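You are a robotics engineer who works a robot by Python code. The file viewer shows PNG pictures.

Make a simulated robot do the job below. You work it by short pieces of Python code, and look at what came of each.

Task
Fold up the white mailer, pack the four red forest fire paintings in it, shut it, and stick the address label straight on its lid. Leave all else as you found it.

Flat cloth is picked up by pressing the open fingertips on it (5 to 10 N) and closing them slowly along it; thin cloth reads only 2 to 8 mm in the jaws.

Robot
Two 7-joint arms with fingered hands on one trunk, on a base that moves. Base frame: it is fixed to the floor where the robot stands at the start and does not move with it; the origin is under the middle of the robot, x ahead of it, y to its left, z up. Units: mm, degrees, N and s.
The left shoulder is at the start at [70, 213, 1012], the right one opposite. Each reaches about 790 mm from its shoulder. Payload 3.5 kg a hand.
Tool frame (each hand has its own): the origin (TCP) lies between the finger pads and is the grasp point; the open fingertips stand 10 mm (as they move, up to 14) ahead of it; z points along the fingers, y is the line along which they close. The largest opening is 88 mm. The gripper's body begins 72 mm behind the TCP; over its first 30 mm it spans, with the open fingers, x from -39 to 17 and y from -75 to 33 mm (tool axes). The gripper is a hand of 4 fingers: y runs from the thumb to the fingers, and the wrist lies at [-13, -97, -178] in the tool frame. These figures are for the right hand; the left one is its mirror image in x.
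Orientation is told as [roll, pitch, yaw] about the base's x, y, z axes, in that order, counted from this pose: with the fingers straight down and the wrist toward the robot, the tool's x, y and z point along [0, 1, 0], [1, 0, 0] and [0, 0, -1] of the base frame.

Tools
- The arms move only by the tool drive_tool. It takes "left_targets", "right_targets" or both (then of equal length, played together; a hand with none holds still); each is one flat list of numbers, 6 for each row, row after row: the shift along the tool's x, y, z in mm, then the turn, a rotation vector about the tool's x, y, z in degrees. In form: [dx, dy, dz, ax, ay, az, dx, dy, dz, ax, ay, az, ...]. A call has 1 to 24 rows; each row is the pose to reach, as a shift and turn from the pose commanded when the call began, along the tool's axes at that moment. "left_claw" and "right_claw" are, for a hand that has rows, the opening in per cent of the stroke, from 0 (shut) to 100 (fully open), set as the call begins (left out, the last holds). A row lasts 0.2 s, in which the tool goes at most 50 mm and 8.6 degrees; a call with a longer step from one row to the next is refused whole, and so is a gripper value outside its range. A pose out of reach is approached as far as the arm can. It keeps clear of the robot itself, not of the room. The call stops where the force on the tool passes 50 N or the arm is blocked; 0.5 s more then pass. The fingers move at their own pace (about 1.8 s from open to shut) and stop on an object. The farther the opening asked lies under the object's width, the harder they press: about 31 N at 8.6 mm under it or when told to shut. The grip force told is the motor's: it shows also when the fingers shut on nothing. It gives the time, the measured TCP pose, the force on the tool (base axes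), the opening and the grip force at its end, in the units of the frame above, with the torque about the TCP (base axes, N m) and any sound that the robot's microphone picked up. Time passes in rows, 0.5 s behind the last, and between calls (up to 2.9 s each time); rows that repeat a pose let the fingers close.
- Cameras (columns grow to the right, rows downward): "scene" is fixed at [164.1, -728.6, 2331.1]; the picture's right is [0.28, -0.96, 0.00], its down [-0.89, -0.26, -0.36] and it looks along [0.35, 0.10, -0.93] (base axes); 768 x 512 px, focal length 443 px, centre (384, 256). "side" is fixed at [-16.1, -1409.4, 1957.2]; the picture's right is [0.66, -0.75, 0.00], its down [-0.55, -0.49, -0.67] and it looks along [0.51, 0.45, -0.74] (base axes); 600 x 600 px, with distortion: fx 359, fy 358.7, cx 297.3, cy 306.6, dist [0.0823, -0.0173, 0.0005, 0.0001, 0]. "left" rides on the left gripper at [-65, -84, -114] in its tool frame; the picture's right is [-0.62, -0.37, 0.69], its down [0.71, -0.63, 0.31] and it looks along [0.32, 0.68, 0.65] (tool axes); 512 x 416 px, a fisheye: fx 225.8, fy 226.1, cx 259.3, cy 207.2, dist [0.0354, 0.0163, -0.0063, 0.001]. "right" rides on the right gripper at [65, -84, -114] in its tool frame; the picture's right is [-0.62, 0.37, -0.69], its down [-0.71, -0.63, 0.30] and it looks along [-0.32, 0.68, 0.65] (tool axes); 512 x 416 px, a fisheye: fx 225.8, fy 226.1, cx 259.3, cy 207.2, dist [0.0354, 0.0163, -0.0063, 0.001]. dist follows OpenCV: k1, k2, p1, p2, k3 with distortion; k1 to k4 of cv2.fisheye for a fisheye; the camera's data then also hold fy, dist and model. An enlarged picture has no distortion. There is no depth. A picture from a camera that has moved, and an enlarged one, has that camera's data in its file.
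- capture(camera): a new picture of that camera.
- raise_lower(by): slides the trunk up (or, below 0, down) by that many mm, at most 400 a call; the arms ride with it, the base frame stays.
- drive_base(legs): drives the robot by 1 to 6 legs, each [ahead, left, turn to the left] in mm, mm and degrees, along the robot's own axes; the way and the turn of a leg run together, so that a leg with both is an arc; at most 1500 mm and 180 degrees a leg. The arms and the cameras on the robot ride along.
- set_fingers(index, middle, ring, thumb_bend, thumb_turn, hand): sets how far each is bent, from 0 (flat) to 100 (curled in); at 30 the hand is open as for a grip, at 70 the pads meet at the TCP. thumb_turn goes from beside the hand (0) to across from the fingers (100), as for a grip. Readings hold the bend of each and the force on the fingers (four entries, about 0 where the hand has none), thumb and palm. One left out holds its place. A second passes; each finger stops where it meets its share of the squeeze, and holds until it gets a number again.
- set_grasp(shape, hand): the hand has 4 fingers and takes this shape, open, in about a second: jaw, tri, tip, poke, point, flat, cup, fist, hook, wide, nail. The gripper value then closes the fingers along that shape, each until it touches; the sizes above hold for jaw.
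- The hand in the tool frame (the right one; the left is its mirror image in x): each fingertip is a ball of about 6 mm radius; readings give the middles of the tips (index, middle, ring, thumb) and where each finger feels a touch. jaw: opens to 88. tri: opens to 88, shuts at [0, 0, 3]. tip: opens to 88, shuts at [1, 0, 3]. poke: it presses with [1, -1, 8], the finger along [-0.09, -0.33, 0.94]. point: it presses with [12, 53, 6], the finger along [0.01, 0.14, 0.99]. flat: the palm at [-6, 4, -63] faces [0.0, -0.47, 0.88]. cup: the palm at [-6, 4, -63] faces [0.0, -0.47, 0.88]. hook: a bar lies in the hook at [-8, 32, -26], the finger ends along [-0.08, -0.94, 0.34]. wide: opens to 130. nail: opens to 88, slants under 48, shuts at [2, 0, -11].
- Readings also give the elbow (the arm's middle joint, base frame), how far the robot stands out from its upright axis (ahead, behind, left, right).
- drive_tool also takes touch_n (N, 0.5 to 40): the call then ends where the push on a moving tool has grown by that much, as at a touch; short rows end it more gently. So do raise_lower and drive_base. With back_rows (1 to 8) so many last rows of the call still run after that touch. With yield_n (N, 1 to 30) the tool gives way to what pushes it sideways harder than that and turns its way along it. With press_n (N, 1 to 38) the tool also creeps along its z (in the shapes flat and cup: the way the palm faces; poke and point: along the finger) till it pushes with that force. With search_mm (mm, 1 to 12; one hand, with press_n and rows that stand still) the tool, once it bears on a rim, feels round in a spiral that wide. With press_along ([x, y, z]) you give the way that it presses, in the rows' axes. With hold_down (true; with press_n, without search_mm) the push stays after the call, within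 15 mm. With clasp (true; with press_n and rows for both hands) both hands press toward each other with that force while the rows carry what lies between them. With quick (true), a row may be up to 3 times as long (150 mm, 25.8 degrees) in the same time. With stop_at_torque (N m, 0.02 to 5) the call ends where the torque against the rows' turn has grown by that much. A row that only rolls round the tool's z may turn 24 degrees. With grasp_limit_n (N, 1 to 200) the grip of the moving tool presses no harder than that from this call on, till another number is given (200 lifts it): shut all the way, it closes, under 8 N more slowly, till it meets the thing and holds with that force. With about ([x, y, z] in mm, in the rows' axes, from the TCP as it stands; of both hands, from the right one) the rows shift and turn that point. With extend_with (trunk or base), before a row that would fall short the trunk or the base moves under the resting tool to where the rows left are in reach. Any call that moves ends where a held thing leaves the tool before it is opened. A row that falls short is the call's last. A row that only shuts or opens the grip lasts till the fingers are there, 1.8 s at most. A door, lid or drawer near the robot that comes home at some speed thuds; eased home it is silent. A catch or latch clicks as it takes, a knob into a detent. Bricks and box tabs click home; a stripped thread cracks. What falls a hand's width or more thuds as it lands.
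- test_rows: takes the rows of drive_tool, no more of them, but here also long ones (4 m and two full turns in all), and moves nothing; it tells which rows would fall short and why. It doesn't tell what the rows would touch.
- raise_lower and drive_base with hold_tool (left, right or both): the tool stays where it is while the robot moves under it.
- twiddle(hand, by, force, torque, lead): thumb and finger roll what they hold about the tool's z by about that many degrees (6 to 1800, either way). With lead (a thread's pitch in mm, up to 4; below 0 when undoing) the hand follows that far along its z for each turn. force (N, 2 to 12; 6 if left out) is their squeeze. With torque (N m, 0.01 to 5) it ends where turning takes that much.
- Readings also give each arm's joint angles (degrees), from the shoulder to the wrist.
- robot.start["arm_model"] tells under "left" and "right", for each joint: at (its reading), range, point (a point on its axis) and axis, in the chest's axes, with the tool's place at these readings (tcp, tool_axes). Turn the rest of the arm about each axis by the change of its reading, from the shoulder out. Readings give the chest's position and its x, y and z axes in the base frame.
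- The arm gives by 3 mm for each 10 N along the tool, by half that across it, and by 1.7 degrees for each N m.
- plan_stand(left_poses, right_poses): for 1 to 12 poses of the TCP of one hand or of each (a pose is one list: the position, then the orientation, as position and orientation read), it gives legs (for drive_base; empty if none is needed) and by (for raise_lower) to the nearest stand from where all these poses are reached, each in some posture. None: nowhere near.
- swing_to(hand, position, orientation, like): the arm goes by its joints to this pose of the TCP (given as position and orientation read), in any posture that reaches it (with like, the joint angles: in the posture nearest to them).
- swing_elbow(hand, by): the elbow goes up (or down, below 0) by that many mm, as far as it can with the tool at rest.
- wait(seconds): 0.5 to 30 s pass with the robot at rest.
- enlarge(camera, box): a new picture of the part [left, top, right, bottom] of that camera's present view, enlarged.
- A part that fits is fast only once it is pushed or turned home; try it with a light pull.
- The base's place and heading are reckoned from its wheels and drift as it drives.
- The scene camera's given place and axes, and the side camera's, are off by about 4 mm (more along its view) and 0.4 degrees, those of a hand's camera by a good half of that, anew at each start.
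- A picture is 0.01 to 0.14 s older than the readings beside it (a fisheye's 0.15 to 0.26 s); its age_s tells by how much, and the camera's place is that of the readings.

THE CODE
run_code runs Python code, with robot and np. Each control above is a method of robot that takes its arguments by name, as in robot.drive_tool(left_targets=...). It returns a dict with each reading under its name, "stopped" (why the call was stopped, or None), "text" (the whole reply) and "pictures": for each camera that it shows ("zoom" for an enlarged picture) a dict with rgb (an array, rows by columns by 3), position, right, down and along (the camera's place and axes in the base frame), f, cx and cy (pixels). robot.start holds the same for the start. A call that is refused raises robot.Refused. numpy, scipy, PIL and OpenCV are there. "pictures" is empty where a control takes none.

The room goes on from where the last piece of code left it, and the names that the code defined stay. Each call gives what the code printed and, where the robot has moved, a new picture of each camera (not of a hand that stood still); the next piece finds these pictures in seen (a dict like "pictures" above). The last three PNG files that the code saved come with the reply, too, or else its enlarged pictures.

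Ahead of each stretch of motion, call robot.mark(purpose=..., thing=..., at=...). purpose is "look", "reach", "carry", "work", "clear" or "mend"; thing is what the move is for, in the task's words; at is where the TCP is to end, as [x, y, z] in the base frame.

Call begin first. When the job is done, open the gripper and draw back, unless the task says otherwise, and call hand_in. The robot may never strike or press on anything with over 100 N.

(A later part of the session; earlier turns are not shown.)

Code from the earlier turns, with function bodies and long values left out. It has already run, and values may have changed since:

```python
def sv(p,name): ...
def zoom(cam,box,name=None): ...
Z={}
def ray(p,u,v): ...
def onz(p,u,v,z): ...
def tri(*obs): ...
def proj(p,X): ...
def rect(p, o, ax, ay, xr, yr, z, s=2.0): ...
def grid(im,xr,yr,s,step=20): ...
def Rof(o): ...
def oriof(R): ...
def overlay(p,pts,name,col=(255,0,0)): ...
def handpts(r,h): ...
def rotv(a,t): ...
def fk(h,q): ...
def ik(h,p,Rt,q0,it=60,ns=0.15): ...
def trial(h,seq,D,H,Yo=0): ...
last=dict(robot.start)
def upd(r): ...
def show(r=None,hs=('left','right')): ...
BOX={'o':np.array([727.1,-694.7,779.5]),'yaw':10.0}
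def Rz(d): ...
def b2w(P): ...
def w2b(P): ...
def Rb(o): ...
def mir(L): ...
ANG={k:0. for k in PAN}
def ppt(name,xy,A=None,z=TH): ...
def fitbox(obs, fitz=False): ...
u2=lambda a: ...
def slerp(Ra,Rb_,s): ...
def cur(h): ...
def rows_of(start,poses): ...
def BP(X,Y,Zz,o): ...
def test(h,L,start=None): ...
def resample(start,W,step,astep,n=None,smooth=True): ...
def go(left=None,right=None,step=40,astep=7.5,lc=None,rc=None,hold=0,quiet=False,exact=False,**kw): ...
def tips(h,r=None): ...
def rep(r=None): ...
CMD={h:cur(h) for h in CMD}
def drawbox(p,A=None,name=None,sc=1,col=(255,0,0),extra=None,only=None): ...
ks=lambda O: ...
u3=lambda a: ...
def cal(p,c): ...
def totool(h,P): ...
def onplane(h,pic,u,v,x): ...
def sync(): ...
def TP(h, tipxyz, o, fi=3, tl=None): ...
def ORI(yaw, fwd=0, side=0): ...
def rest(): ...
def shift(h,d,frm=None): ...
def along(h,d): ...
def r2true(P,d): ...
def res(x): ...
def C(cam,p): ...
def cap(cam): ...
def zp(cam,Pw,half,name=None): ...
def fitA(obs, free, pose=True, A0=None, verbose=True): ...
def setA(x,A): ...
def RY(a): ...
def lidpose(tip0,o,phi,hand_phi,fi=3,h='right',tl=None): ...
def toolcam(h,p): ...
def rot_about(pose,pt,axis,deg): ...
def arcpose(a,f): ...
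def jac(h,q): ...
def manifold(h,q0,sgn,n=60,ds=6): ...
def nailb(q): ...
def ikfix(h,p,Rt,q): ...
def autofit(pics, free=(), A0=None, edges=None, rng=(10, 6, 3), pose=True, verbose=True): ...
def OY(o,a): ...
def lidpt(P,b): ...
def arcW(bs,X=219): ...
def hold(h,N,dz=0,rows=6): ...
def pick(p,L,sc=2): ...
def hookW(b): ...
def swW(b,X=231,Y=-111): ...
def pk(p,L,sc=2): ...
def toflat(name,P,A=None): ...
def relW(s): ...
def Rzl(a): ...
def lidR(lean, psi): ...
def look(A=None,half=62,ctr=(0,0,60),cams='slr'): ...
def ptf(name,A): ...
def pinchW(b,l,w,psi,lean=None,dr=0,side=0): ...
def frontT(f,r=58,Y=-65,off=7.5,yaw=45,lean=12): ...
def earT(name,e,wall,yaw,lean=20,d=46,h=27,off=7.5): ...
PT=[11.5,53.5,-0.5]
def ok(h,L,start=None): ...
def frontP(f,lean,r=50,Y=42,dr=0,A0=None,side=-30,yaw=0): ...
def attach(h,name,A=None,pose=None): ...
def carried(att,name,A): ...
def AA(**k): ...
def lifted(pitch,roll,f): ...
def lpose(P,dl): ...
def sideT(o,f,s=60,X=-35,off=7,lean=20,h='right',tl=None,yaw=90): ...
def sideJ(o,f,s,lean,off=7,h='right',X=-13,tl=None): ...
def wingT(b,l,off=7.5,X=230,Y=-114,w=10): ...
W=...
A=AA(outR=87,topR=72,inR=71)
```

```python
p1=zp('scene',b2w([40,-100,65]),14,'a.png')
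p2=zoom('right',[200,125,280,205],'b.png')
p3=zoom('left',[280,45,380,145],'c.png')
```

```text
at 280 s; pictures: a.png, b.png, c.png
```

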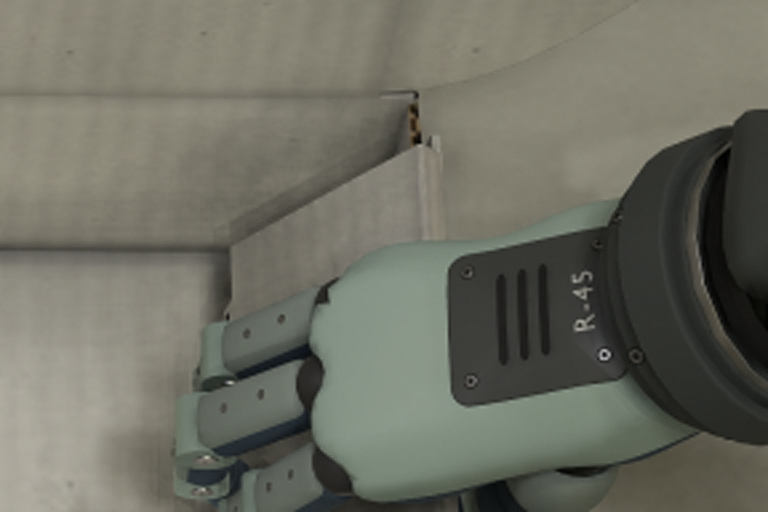

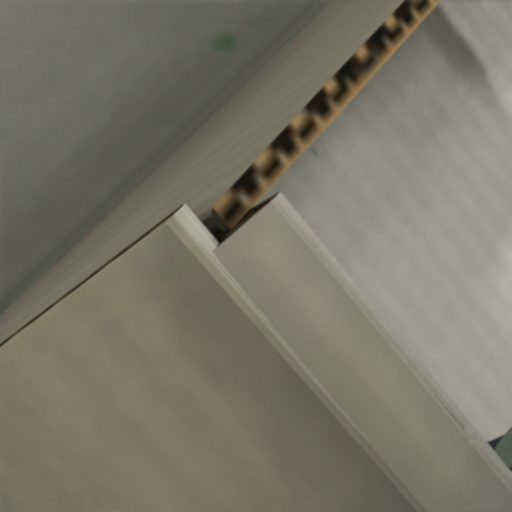

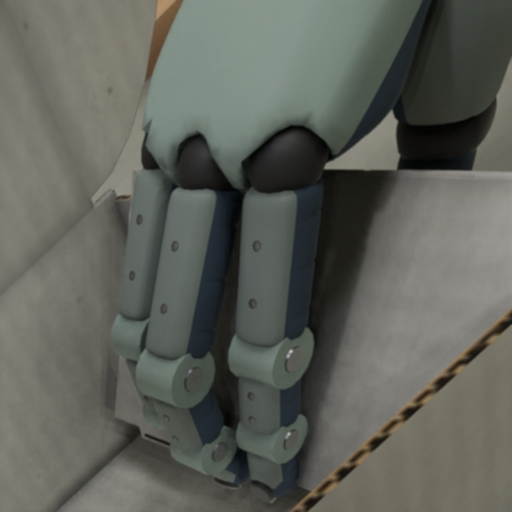

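```python
rest()
ANG.update(outR=90,topR=46,inR=100)
PTL=[-PT[0],PT[1],PT[2]]
WL=[shift('left',[-3,0,2]),shift('left',[-8,6,22]),BP(-84,85,92,ORI(-22,6,-12)),BP(-105,150,95,ORI(-50,14,-4)),TP('left',[-122,165,70],ORI(-72,20),tl=PTL)]
f0=77
WE=[earT('feL',e,w,-y,h=20,d=48) for e,w,y in [(-8,f0,72),(5,f0,73),(25,f0+3,75),(45,f0+4,78),(70,f0+3,82),(90,f0,86),(115,f0,90),(140,f0,94),(165,f0,98)]]
for w in WE: print(w2b(w[0]+w[1]@PTL),w2b(w[0]+w[1]@[-65,-84,-114]))
print(ok('left',WL+WE))
b0=77
WB=[earT('beL',e,w,-y,h=17,d=48) for e,w,y in [(-8,b0,86),(20,b0,84),(45,b0,80),(70,b0,76),(90,b0,72),(115,b0,68),(140,b0,65),(166,b0,62)]]
print(ok('left',WL+WB))
```

```text
[-85.3 151.5  17.3] [-188.1  294.8   76.9]
[-74.7 153.5  19.7] [-175.   298.5   79.3]
[-57.2 151.7  23. ] [-152.4  300.1   82.6]
[-41.9 144.2  25.2] [-129.1  297.5   84.8]
[-28.6 128.5  28.1] [-105.   287.4   87.7]
[-24.7 112.5  31.3] [-89.8 276.4  90.9]
[-26.   91.5  31. ] [-79.5 259.5  90.6]
[-35.9  73.   28.7] [-77.5 244.4  88.3]
[-52.4  60.6  24.9] [-82.  234.4  84.5]
left left hand would fall short: row 4 (row 4: joint 4 at its end (1 is at the shoulder); short by 66.0 mm and 28.0 degrees; another posture of the arm reaches the last pose; with extend_with the robot looks for a place from which the rows are in reach)
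False
left left hand would fall short: row 4 (row 4: joint 4 at its end (1 is at the shoulder); short by 66.0 mm and 28.0 degrees; another posture of the arm reaches the last pose; with extend_with the robot looks for a place from which the rows are in reach)
False
at 280 s; pictures: scene, side
```

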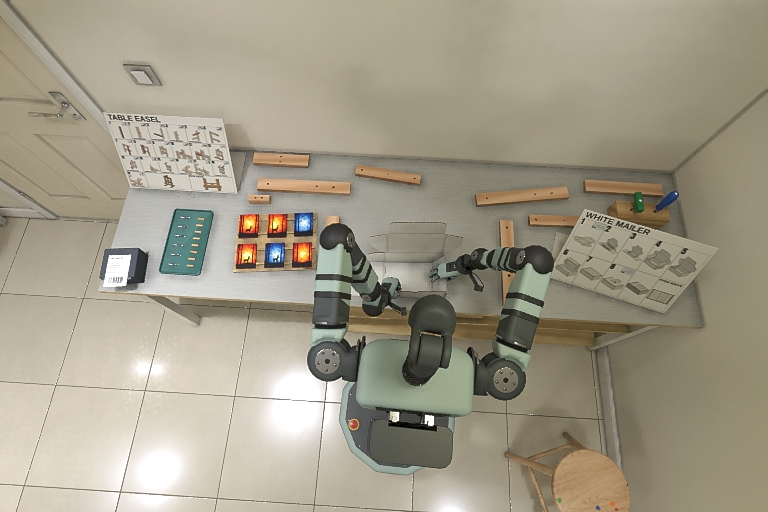

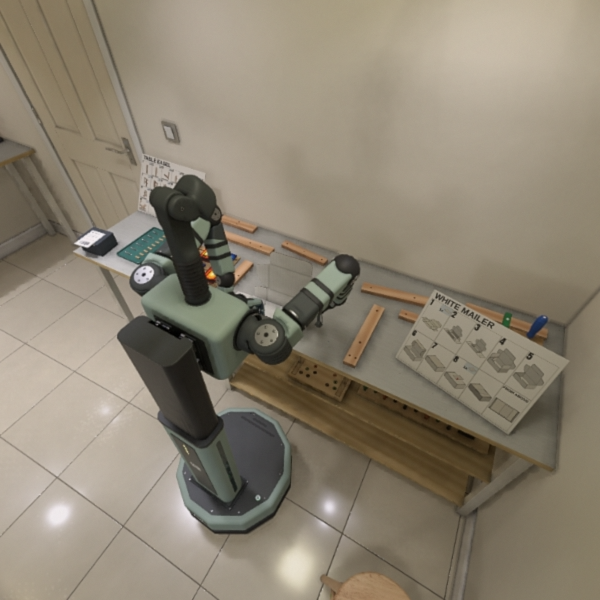

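```python
AM=robot.start['arm_model']
print({k:(v if not isinstance(v,list) or len(str(v))<200 else '...') for k,v in AM['left'].items()} if isinstance(AM['left'],dict) else AM['left'])
def shoulder(h):
    return None
print([k for k in last.keys()])
print(str(AM['left'])[:1800])
```

```text
{'at': [162.98, -4.33, 23.42, 79.49, 23.63, -45.56, 0.24], 'range': [[-66.0, 170.0], [-23.0, 147.0], [-147.0, 147.0], [2.0, 144.0], [-84.0, 84.0], [-115.0, 115.0], [-172.0, 172.0]], 'point': [[68.0, 147.3, 0.0], [68.0, 214.8, -0.1], [93.7, 208.3, 84.4], [178.7, 181.5, 272.9], [383.5, 92.1, 275.9], [455.2, 91.8, 266.8], [488.4, 91.7, 222.9]], 'axis': [[0.0, -1.0, 0.0019], [-0.9568, 0.0005, 0.2908], [-0.29, 0.0738, -0.9542], [0.4004, 0.9149, -0.051], [0.1267, -0.0002, 0.9919], [-0.0032, -1.0, 0.0002], [-0.6041, 0.0021, 0.7969]], 'slides': [False, False, False, False, False, False, False], 'tcp': [552.6, 78.8, 89.3], 'tool_axes': [[-0.0001, 1.0, -0.0027], [1.0, 0.0001, 0.0029], [0.0029, -0.0027, -1.0]]}
['stopped', 'text', 'clock', 'left_position', 'left_orientation', 'left_contact_force', 'left_torque', 'left_width', 'left_gripper_force', 'left_shape', 'left_bend', 'left_finger forces', 'left_fingertips', 'left_joint angles', 'left_elbow', 'right_position', 'right_orientation', 'right_contact_force', 'right_torque', 'right_width', 'right_gripper_force', 'right_shape', 'right_bend', 'right_finger forces', 'right_fingertips', 'right_joint angles', 'right_elbow', 'trunk travel left (down, up)', 'robot x, y, heading', 'stands out', 'chest position', 'chest axes', 'pictures', 'arm_model', "left joints allow a turn about the tool's z of", "right joints allow a turn about the tool's z of", 'left_touch', 'stopped in row 5 (left hand)', 'left_mean force', 'left_still pressing with', 'right_mean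 force', 'stopped in row 7 (right hand)', 'right_touch', 'stopped in row 6 (right hand)', 'stopped in row 4 (right hand)', 'right hand out of reach, approached as far as the arm can', 'stopped in row 5 (right hand)', 'left hand out of reach, approached as far as the arm can', 'stopped in row 3 (right hand)']
{'at': [162.98, -4.33, 23.42, 79.49, 23.63, -45.56, 0.24], 'range': [[-66.0, 170.0], [-23.0, 147.0], [-147.0, 147.0], [2.0, 144.0], [-84.0, 84.0], [-115.0, 115.0], [-172.0, 172.0]], 'point': [[68.0, 147.3, 0.0], [68.0, 214.8, -0.1], [93.7, 208.3, 84.4], [178.7, 181.5, 272.9], [383.5, 92.1, 275.9], [455.2, 91.8, 266.8], [488.4, 91.7, 222.9]], 'axis': [[0.0, -1.0, 0.0019], [-0.9568, 0.0005, 0.2908], [-0.29, 0.0738, -0.9542], [0.4004, 0.9149, -0.051], [0.1267, -0.0002, 0.9919], [-0.0032, -1.0, 0.0002], [-0.6041, 0.0021, 0.7969]], 'slides': [False, False, False, False, False, False, False], 'tcp': [552.6, 78.8, 89.3], 'tool_axes': [[-0.0001, 1.0, -0.0027], [1.0, 0.0001, 0.0029], [0.0029, -0.0027, -1.0]]}
at 280 s; pictures: none, as the robot has not moved
```

```python
def sh(h): return np.array(last['chest position'])+np.array([68,215 if h=='left' else -215,0])@np.array(last['chest axes'])
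def wd(h,w): 
    W=w[0]+w[1]@[13 if h=='left' else -13,-97,-178];return round(float(np.linalg.norm(W-sh(h))))
print(w2b(sh('left')),w2b(sh('right')),wd('left',CMD['left']),wd('right',CMD['right']))
print([wd('left',w) for w in WL+WE])
WL=[shift('left',[-3,0,2]),shift('left',[-6,4,20]),BP(-70,70,88,ORI(-30,0,-16)),BP(-80,130,92,ORI(-62,4,-10)),TP('left',[-105,172,80],ORI(-80,12,-4),tl=PTL)]
print([wd('left',w) for w in WL])
print(ok('left',WL),ok('left',WL+WE))
```

```text
[-343.5  238.8  400.8] [-380.1 -189.6  400.2] 286 432
[283, 264, 236, 234, 309, 364, 372, 385, 400, 414, 423, 430, 432, 432]
[283, 268, 272, 289, 326]
True True
at 280 s; pictures: scene, side
```

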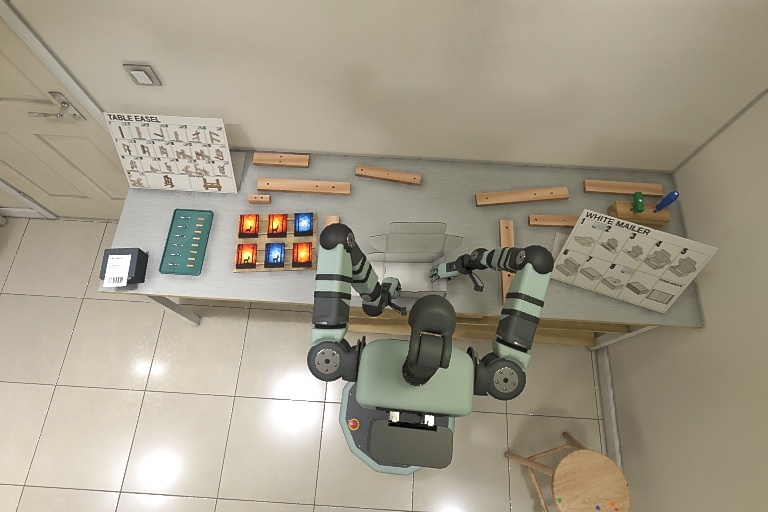

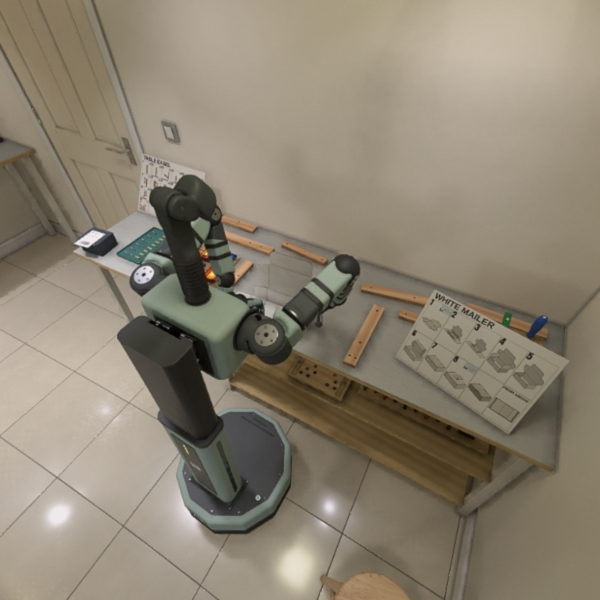

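```python
robot.mark(purpose='work',thing='right side wall of the mailer (hold it down)',at=CMD['right'][0].tolist())
r=go(right=[shift('right',[0,0,-1.5])]*5,exact=True,press_n=8,hold_down=True,press_along=along('right',[0,0,-1]),grasp_limit_n=18)
rest()
robot.mark(purpose='reach',thing='front left ear of the mailer',at=WL[-1][0].tolist())
WL=[shift('left',[-3,0,2]),shift('left',[-6,4,20])]+WL[2:]
assert ok('left',WL)
Q=[shift('left',[0,0,1]),shift('left',[-1,0,3]),shift('left',[-3,0,4])]+resample(shift('left',[-3,0,4]),WL[1:],30,7.5)
r=go(left=Q,exact=True,lc=50)
r=upd(robot.set_grasp(shape='point',hand='left'));print(last['left_fingertips']);print(tips('left'))
look(AA(front=77),50,(0,20,40))
```

```text
t 280.9 stopped: None ["right joints allow a turn about the tool's z of: [310.0, -100.0]"]
  left [-66.6  55.9  48.1] [-17.7  -1.2  -8.4] F [-1.7  0.3 17.2] w 0.4 ff [21.0, 7.0, 2.0, 0.1, 31.2, 0.1] q [109   6  25 134  12  61   5] dcmd [-0.9 -0.8  0.9]
  right [  -7.5 -109.4   27.6] [-0.4  0.6 89.9] F [ 0.4 -5.4  6.6] w 43.6 ff [6.9, 1.9, 1.4, 0.0, 15.2, 0.0] q [109  15  12  98 -21 -19 -98] dcmd [0. 0. 0.]
t 285.1 stopped: None ["left joints allow a turn about the tool's z of: [100.0, -60.0]"]
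  left [-104.1  224.3   62.9] [ -4.3 -11.9 -79.9] F [ 0.5 -0.2  0. ] w 42.9 ff [0.0, 0.1, 0.1, 0.0, 0.0, 0.1] q [ 124   45  -15  124  -31  -17 -116] dcmd [-1.3 -1.  -4.7]
  right [  -6.8 -105.3   25.2] [-0.4  0.6 90. ] F [ 0.  -2.6  7.8] w 42.7 ff [6.6, 2.1, 1.7, 0.0, 12.4, 0.0] q [109  14  12  98 -21 -19 -98] dcmd [ 1.2  1.  -0.4]
[[-12.2, 53.9, -1.6], [8.3, -6.4, -46.0], [21.2, -9.1, -47.3], [-15.4, 27.2, -22.6]]
[[-107.3  171.    76.1]
 [ -95.7  241.9  105.5]
 [ -83.5  246.8  105.2]
 [-114.2  200.7   91.3]]
at 287 s; pictures: scene, right, left, side, s.png, l.png, r.png
```

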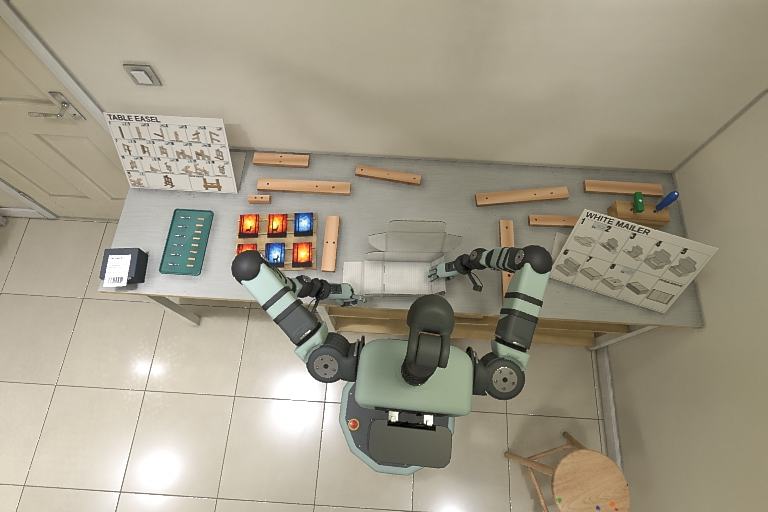

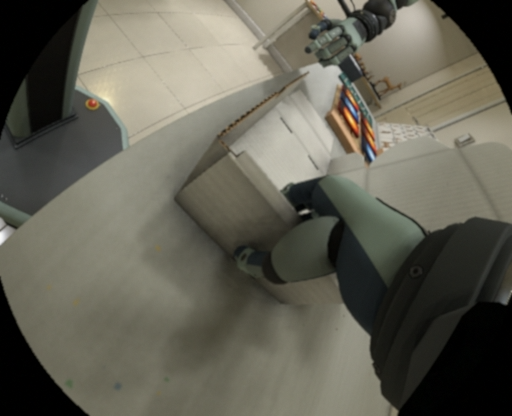

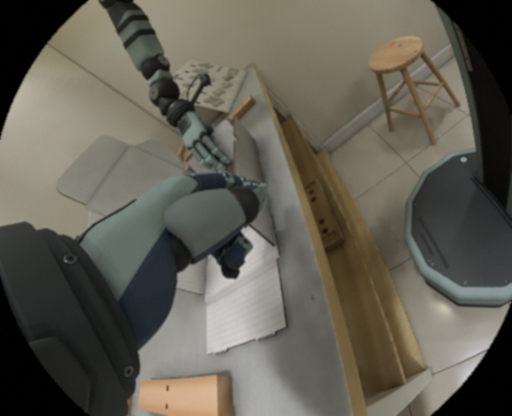

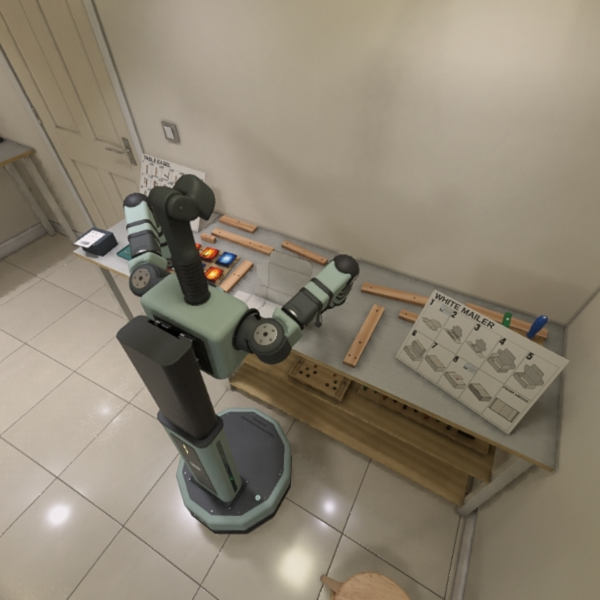

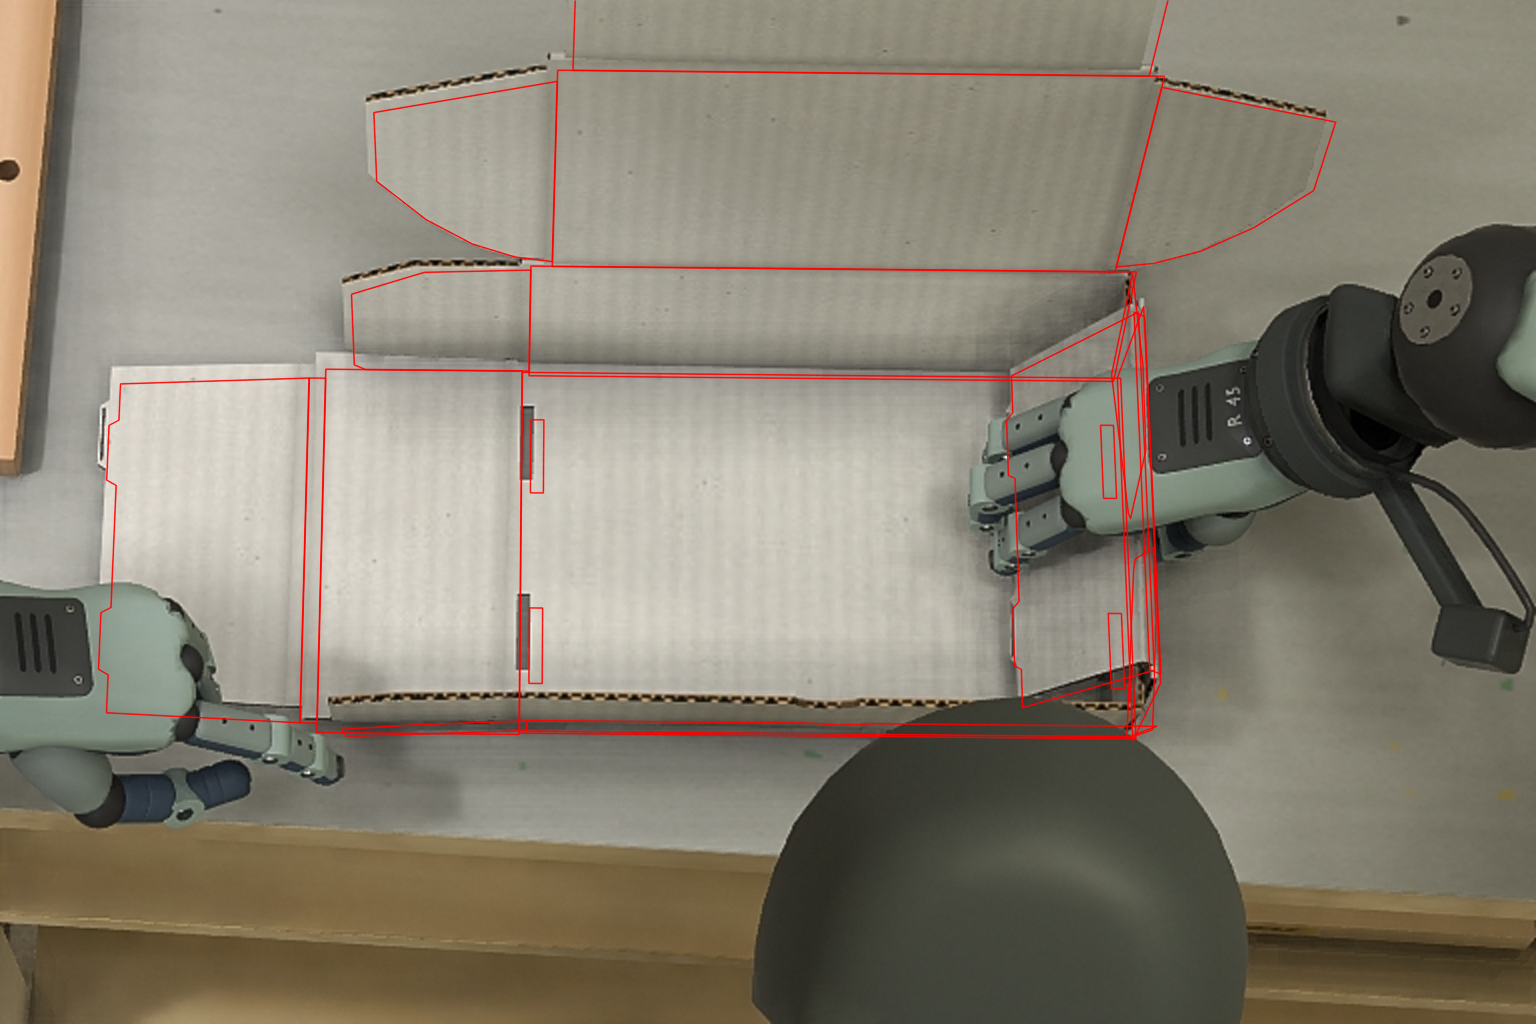

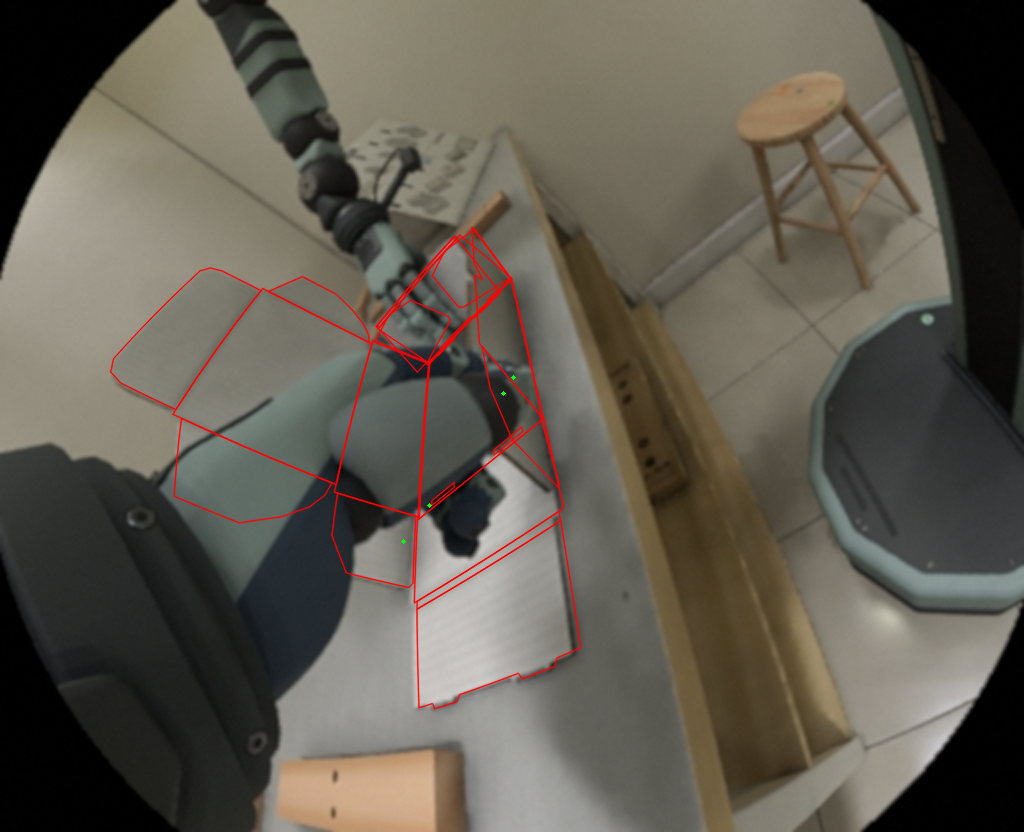

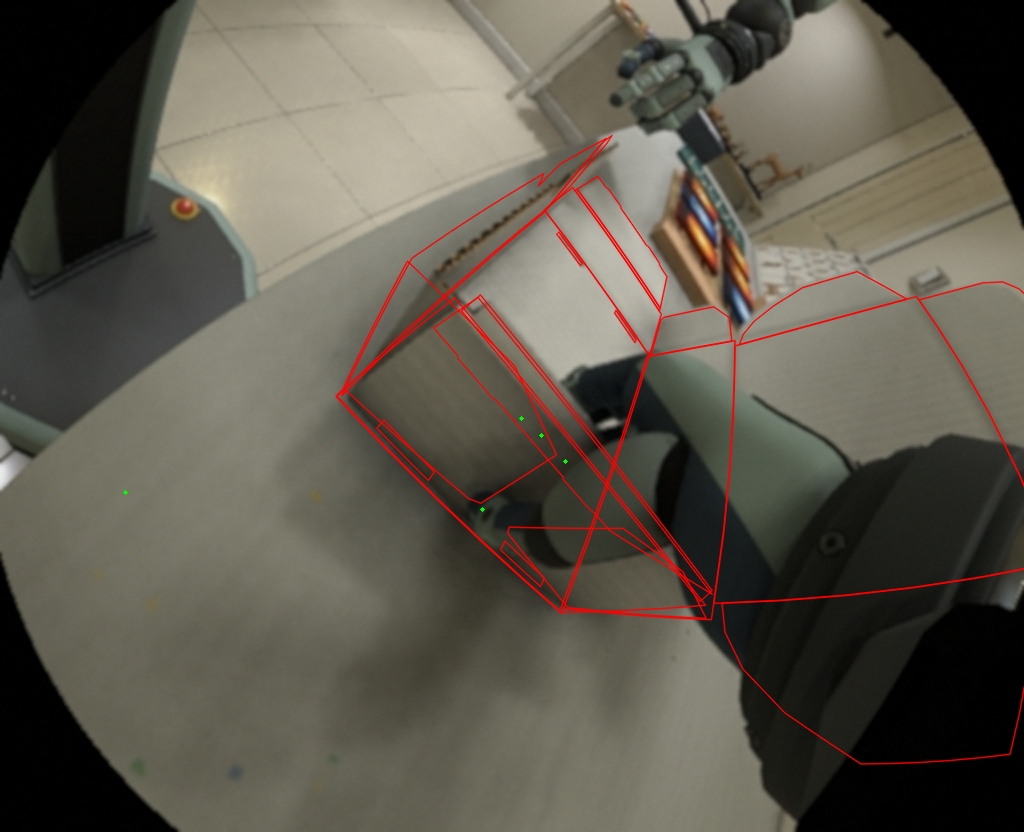

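```python
obs=pk(Z['s'],[(527,443,'bottom',(35.2,102)),(523,632,'bottom',(-35.2,102)),(111,367,'inL',(61.1,251.4)),(317,353,'outL',(67.5,177.9)),(366,100,'wingL',(238,157.2)),(1326,116,'wingR',(238,-157.2)),(342,282,'beL',(117.3,167.6)),(521,262,'beL',(133.1,105)),(329,702,'feL',(-117.3,167.6)),(1142,707,'front',(-135.5,-105)),(827,705,'front',(-125.2,0)),(1130,271,'back',(135.5,-105)),(1143,300,'outR',(67.5,-177.9))])
obs+=pk(Z['l'],[(575,648,'inL',(-61.1,251.4)),(420,708,'inL',(61.1,251.4)),(548,490,'feL',(-117.3,167.6)),(467,242,'front',(-135.5,-105)),(113,375,'tuck',(328.8,74.9))])
obs+=pk(Z['r'],[(437,276,'front',(-135.5,-105)),(352,401,'outR',(-67.5,-107.5)),(457,315,'outR',(-67.5,-177.9)),(617,144,'feL',(-117.3,167.6))])
x,A1=fitA(obs,['front','back','lid','pitch','roll','dz','feL','outR'],A0=AA(front=81),pose=True)
print(BOX)
```

```text
pose [ 689.6 -713.4   14.6] angles {'front': 80.0, 'back': 79.1, 'lid': 1.9, 'pitch': 0.3, 'roll': -0.2, 'dz': -3.6, 'feL': -2.3, 'outR': 86.8} 
res [  0.1   0.2   0.3  -0.1   1.    0.5   0.5   0.9  -0.4  -1.5  -1.1  -1.2   0.4   1.    0.3   0.5  -0.1   0.6  -0.5  -0.6  -0.7  -0.7  -1.4  -0.1   0.2  -0.5  -0.3   7.   -1.2   4.7 -20.9 -13.8   0.9
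  -6.2   0.6  -1.6  -0.1   0.8  -1.7  -1.    0.6   0.2  -4.8   9.3]
{'o': array([ 685.7, -718.2,  799.8]), 'yaw': 15.147316673970966}
at 287 s; pictures: none, as the robot has not moved
```

```python
o2=obs[:13]+obs[18:21]
x,A1=fitA(o2,['front','back','lid','feL','outR'],A0=AA(front=81),pose=True)
x2,A2=fitA(obs[:13],['front','back','lid','feL','outR'],A0=AA(front=81),pose=True)
setA(x,A1)
look(None,50,(0,20,40),cams='sl')
```

```text
pose [ 689.2 -713.6   14.8] angles {'front': 79.3, 'back': 79.4, 'lid': 2.6, 'feL': -1.0, 'outR': 86.4} 
res [ 0.1 -0.5  0.5 -0.5  0.4  0.   0.1  0.2 -0.4  0.1  0.  -0.1  0.2  0.8  0.3  0.3  0.2  0.   0.5 -0.2 -0.  -0.2 -0.9 -0.8  1.3 -1.4  0.4 -1.4 -0.7 -1.9  1.5 -1. ]
pose [ 688.4 -713.6   14.6] angles {'front': 80.0, 'back': 78.7, 'lid': 3.2, 'feL': -1.3, 'outR': 87.5} 
res [ 0.  -0.   0.2 -0.1  0.4 -0.   0.2  0.4 -0.2 -0.4  0.2  0.4  0.3  0.5  0.4  0.1 -0.3 -0.   0.   0.1 -0.4 -0.1 -0.8 -0.4  0.  -0.3]
at 287 s; pictures: s.png, l.png
```

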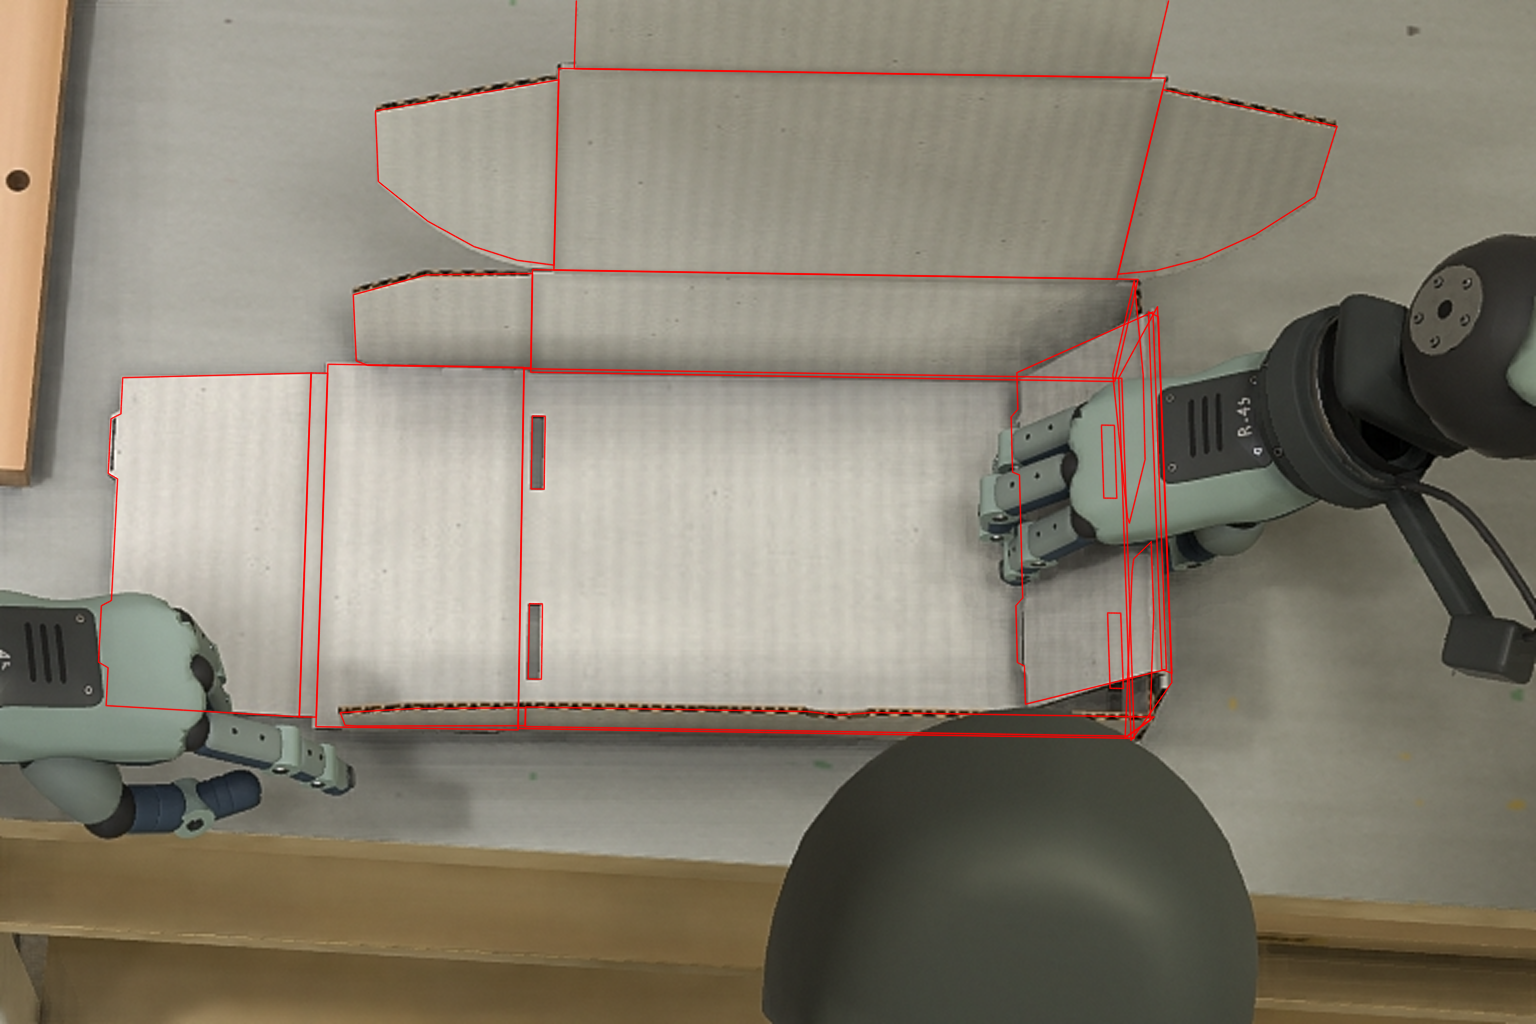

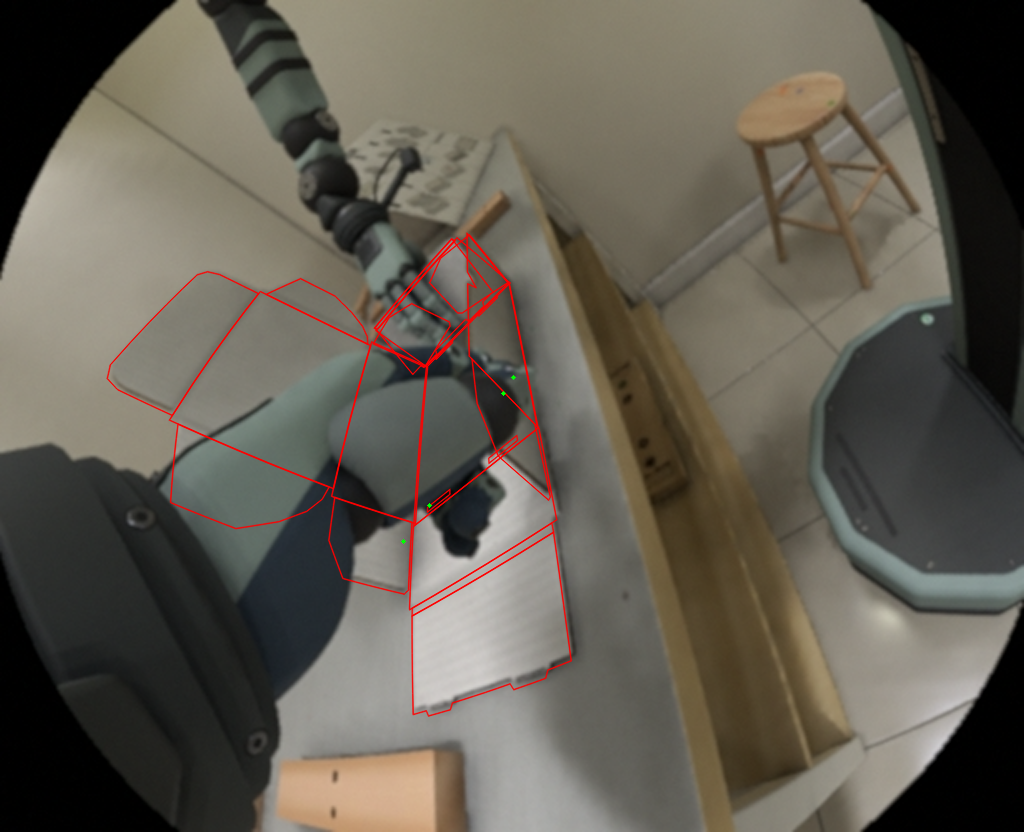

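```python
rest()
f0=79.5
W=[TP('left',[-102,160,45],ORI(-76,17),tl=PTL),TP('left',[-90,152,23],ORI(-73,20),tl=PTL)]
WE=[earT('feL',e,w,-y,h=20,d=48) for e,w,y in [(3,f0,73),(25,f0+2,75),(45,f0+3,78),(70,f0+2,82),(90,f0,86),(115,f0,90),(140,f0,94),(165,f0,98)]]
assert ok('left',W+WE)
robot.mark(purpose='reach',thing='front left ear of the mailer',at=W[-1][0].tolist())
r=go(left=W,step=22,quiet=True)
robot.mark(purpose='work',thing='front left ear of the mailer',at=WE[-1][0].tolist())
r=go(left=WE,step=13)
print(tips('left')[0])
look(AA(feL=163),50,(0,20,40),cams='s')
```

```text
t 290.9 stopped: None ["left joints allow a turn about the tool's z of: [110.0, -100.0]"]
  left [-35.5 108.2   6.2] [ -0.5 -20.  -98. ] F [2.  0.7 0.4] w 80.6 ff [1.3, 0.0, 0.0, 0.1, 0.1, 0.0] q [  95   31   15   95  -34  -27 -110] dcmd [-2.5 -0.4  0.8]
  right [  -9.4 -108.    26.4] [-0.5  0.6 90.2] F [-0.  -0.9  7.3] w 40.8 ff [6.9, 2.7, 1.7, 0.0, 12.5, 0.0] q [109  14  12  97 -21 -19 -98] dcmd [ 1.   0.4 -0.1]
[-53.3  60.2  25.1]
at 291 s; pictures: scene, left, side, s.png
```

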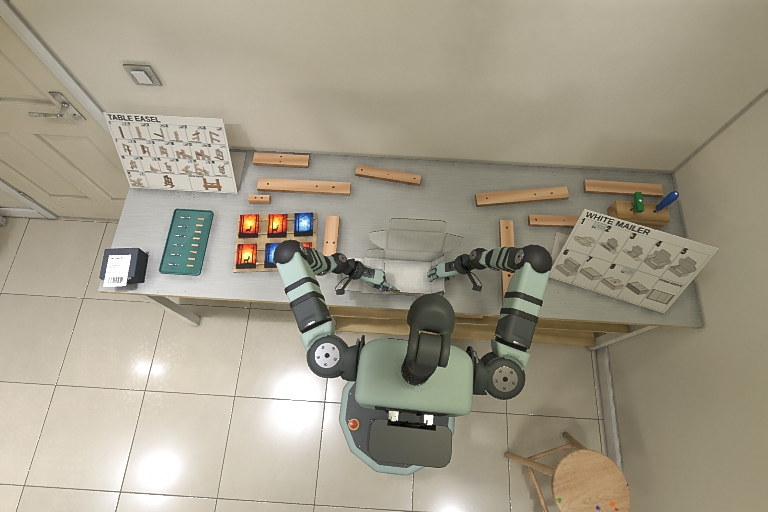

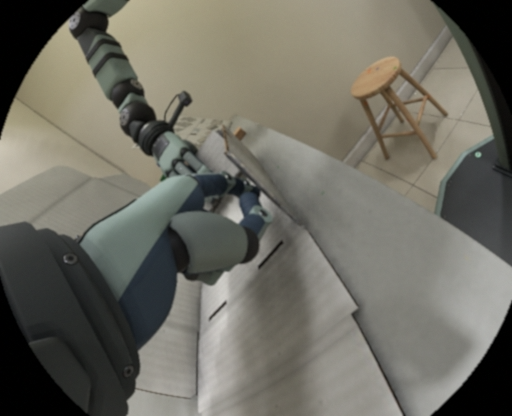

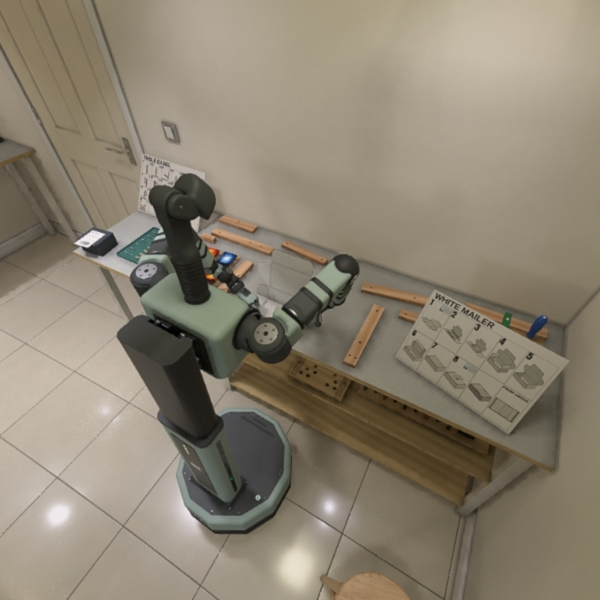

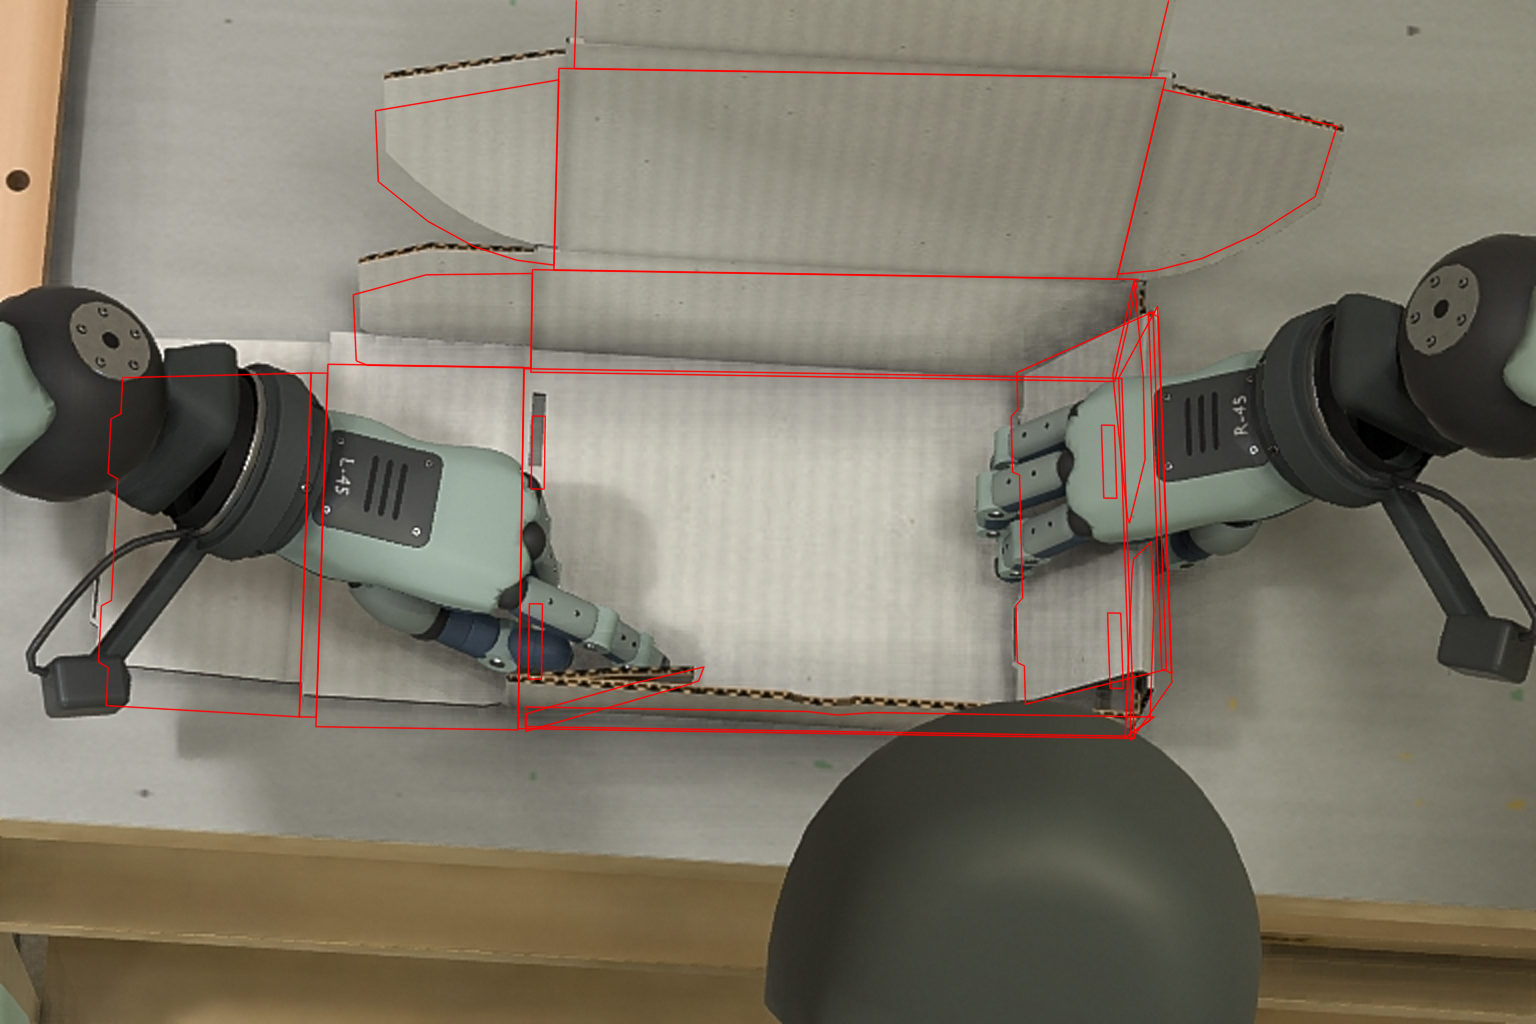

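```python
obs=pk(Z['s'],[(538,430,'bottom',(35.2,102)),(331,333,'outL',(67.5,177.9)),(384,76,'wingL',(238,157.2)),(1343,129,'wingR',(238,-157.2)),(359,262,'beL',(117.3,167.6)),(534,249,'beL',(133.1,105)),(508,678,'front',(-135.5,105)),(1143,716,'front',(-135.5,-105)),(823,702,'front',(-125.2,0)),(1141,281,'back',(135.5,-105)),(693,670,'feL',(-117.3,167.6))])
x,A1=fitA(obs,['front','back','lid','feL'],A0=AA(feL=170),pose=True);setA(x,A1);rest()
f0=ANG['front'];b0=ANG['back']
W=[earT('feL',e,f0,-y,h=20,d=48) for e,y in [(135,95),(105,90),(78,87)]]+[TP('left',P,ORI(-y,20),tl=PTL) for P,y in [([-15,150,34],85),([30,188,32],84),([80,192,26],85),([89,172,20],86)]]
WB=[earT('beL',e,w,-y,h=17,d=48) for e,w,y in [(-8,b0,86),(0,b0,86),(20,b0,84),(45,b0,80),(70,b0,76),(90,b0,72),(115,b0,68),(140,b0,65),(164,b0,62)]]
for w in WB: print(w2b(w[0]+w[1]@PTL))
assert ok('left',W+WB)
robot.mark(purpose='reach',thing='back left ear of the mailer',at=WB[0][0].tolist())
r=go(left=W+WB[:1],step=22)
look(AA(feL=88),50,(0,20,40),cams='sl')
```

```text
pose [ 692.6 -710.7   12.2] angles {'front': 79.9, 'back': 79.0, 'lid': 2.2, 'feL': 170.0} 
res [-0.3 -0.1  0.4  0.1 -0.2 -0.2 -0.1  0.2 -0.3  0.6  1.1  0.1  0.6  0.4 -1.9 -0.1 -0.5 -0.4  0.3 -0.4  0.4 -0. ]
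[ 84.1 151.5  15. ]
[ 77.6 153.   16.2]
[ 61.1 152.7  19.4]
[ 42.2 144.2  23.1]
[ 28.5 128.5  25.8]
[ 23.1 112.5  26.8]
[24.4 91.5 26.6]
[34.3 73.  24.6]
[50.2 60.9 21.6]
t 294.0 stopped: None ["left joints allow a turn about the tool's z of: [40.0, -200.0]"]
  left [ 91.6 202.2  -3.7] [ -0.3 -19.7 -86.1] F [-0.1 -0.5  0. ] w 0.0 ff [0.0, 0.0, 0.0, 0.0, 0.1, 0.0] q [ 77  35  34  49 -39 -54 -91] dcmd [-0.5 -0.1  0.1]
  right [  -8.5 -110.6   26.2] [-0.5  0.6 92.8] F [ 0.5 -1.3  7.2] w 40.2 ff [7.0, 2.8, 1.8, 0.0, 12.6, 0.0] q [108  14  12  98 -21 -19 -98] dcmd [-0.6 -2.1  0.9]
at 294 s; pictures: scene, left, side, s.png, l.png
```

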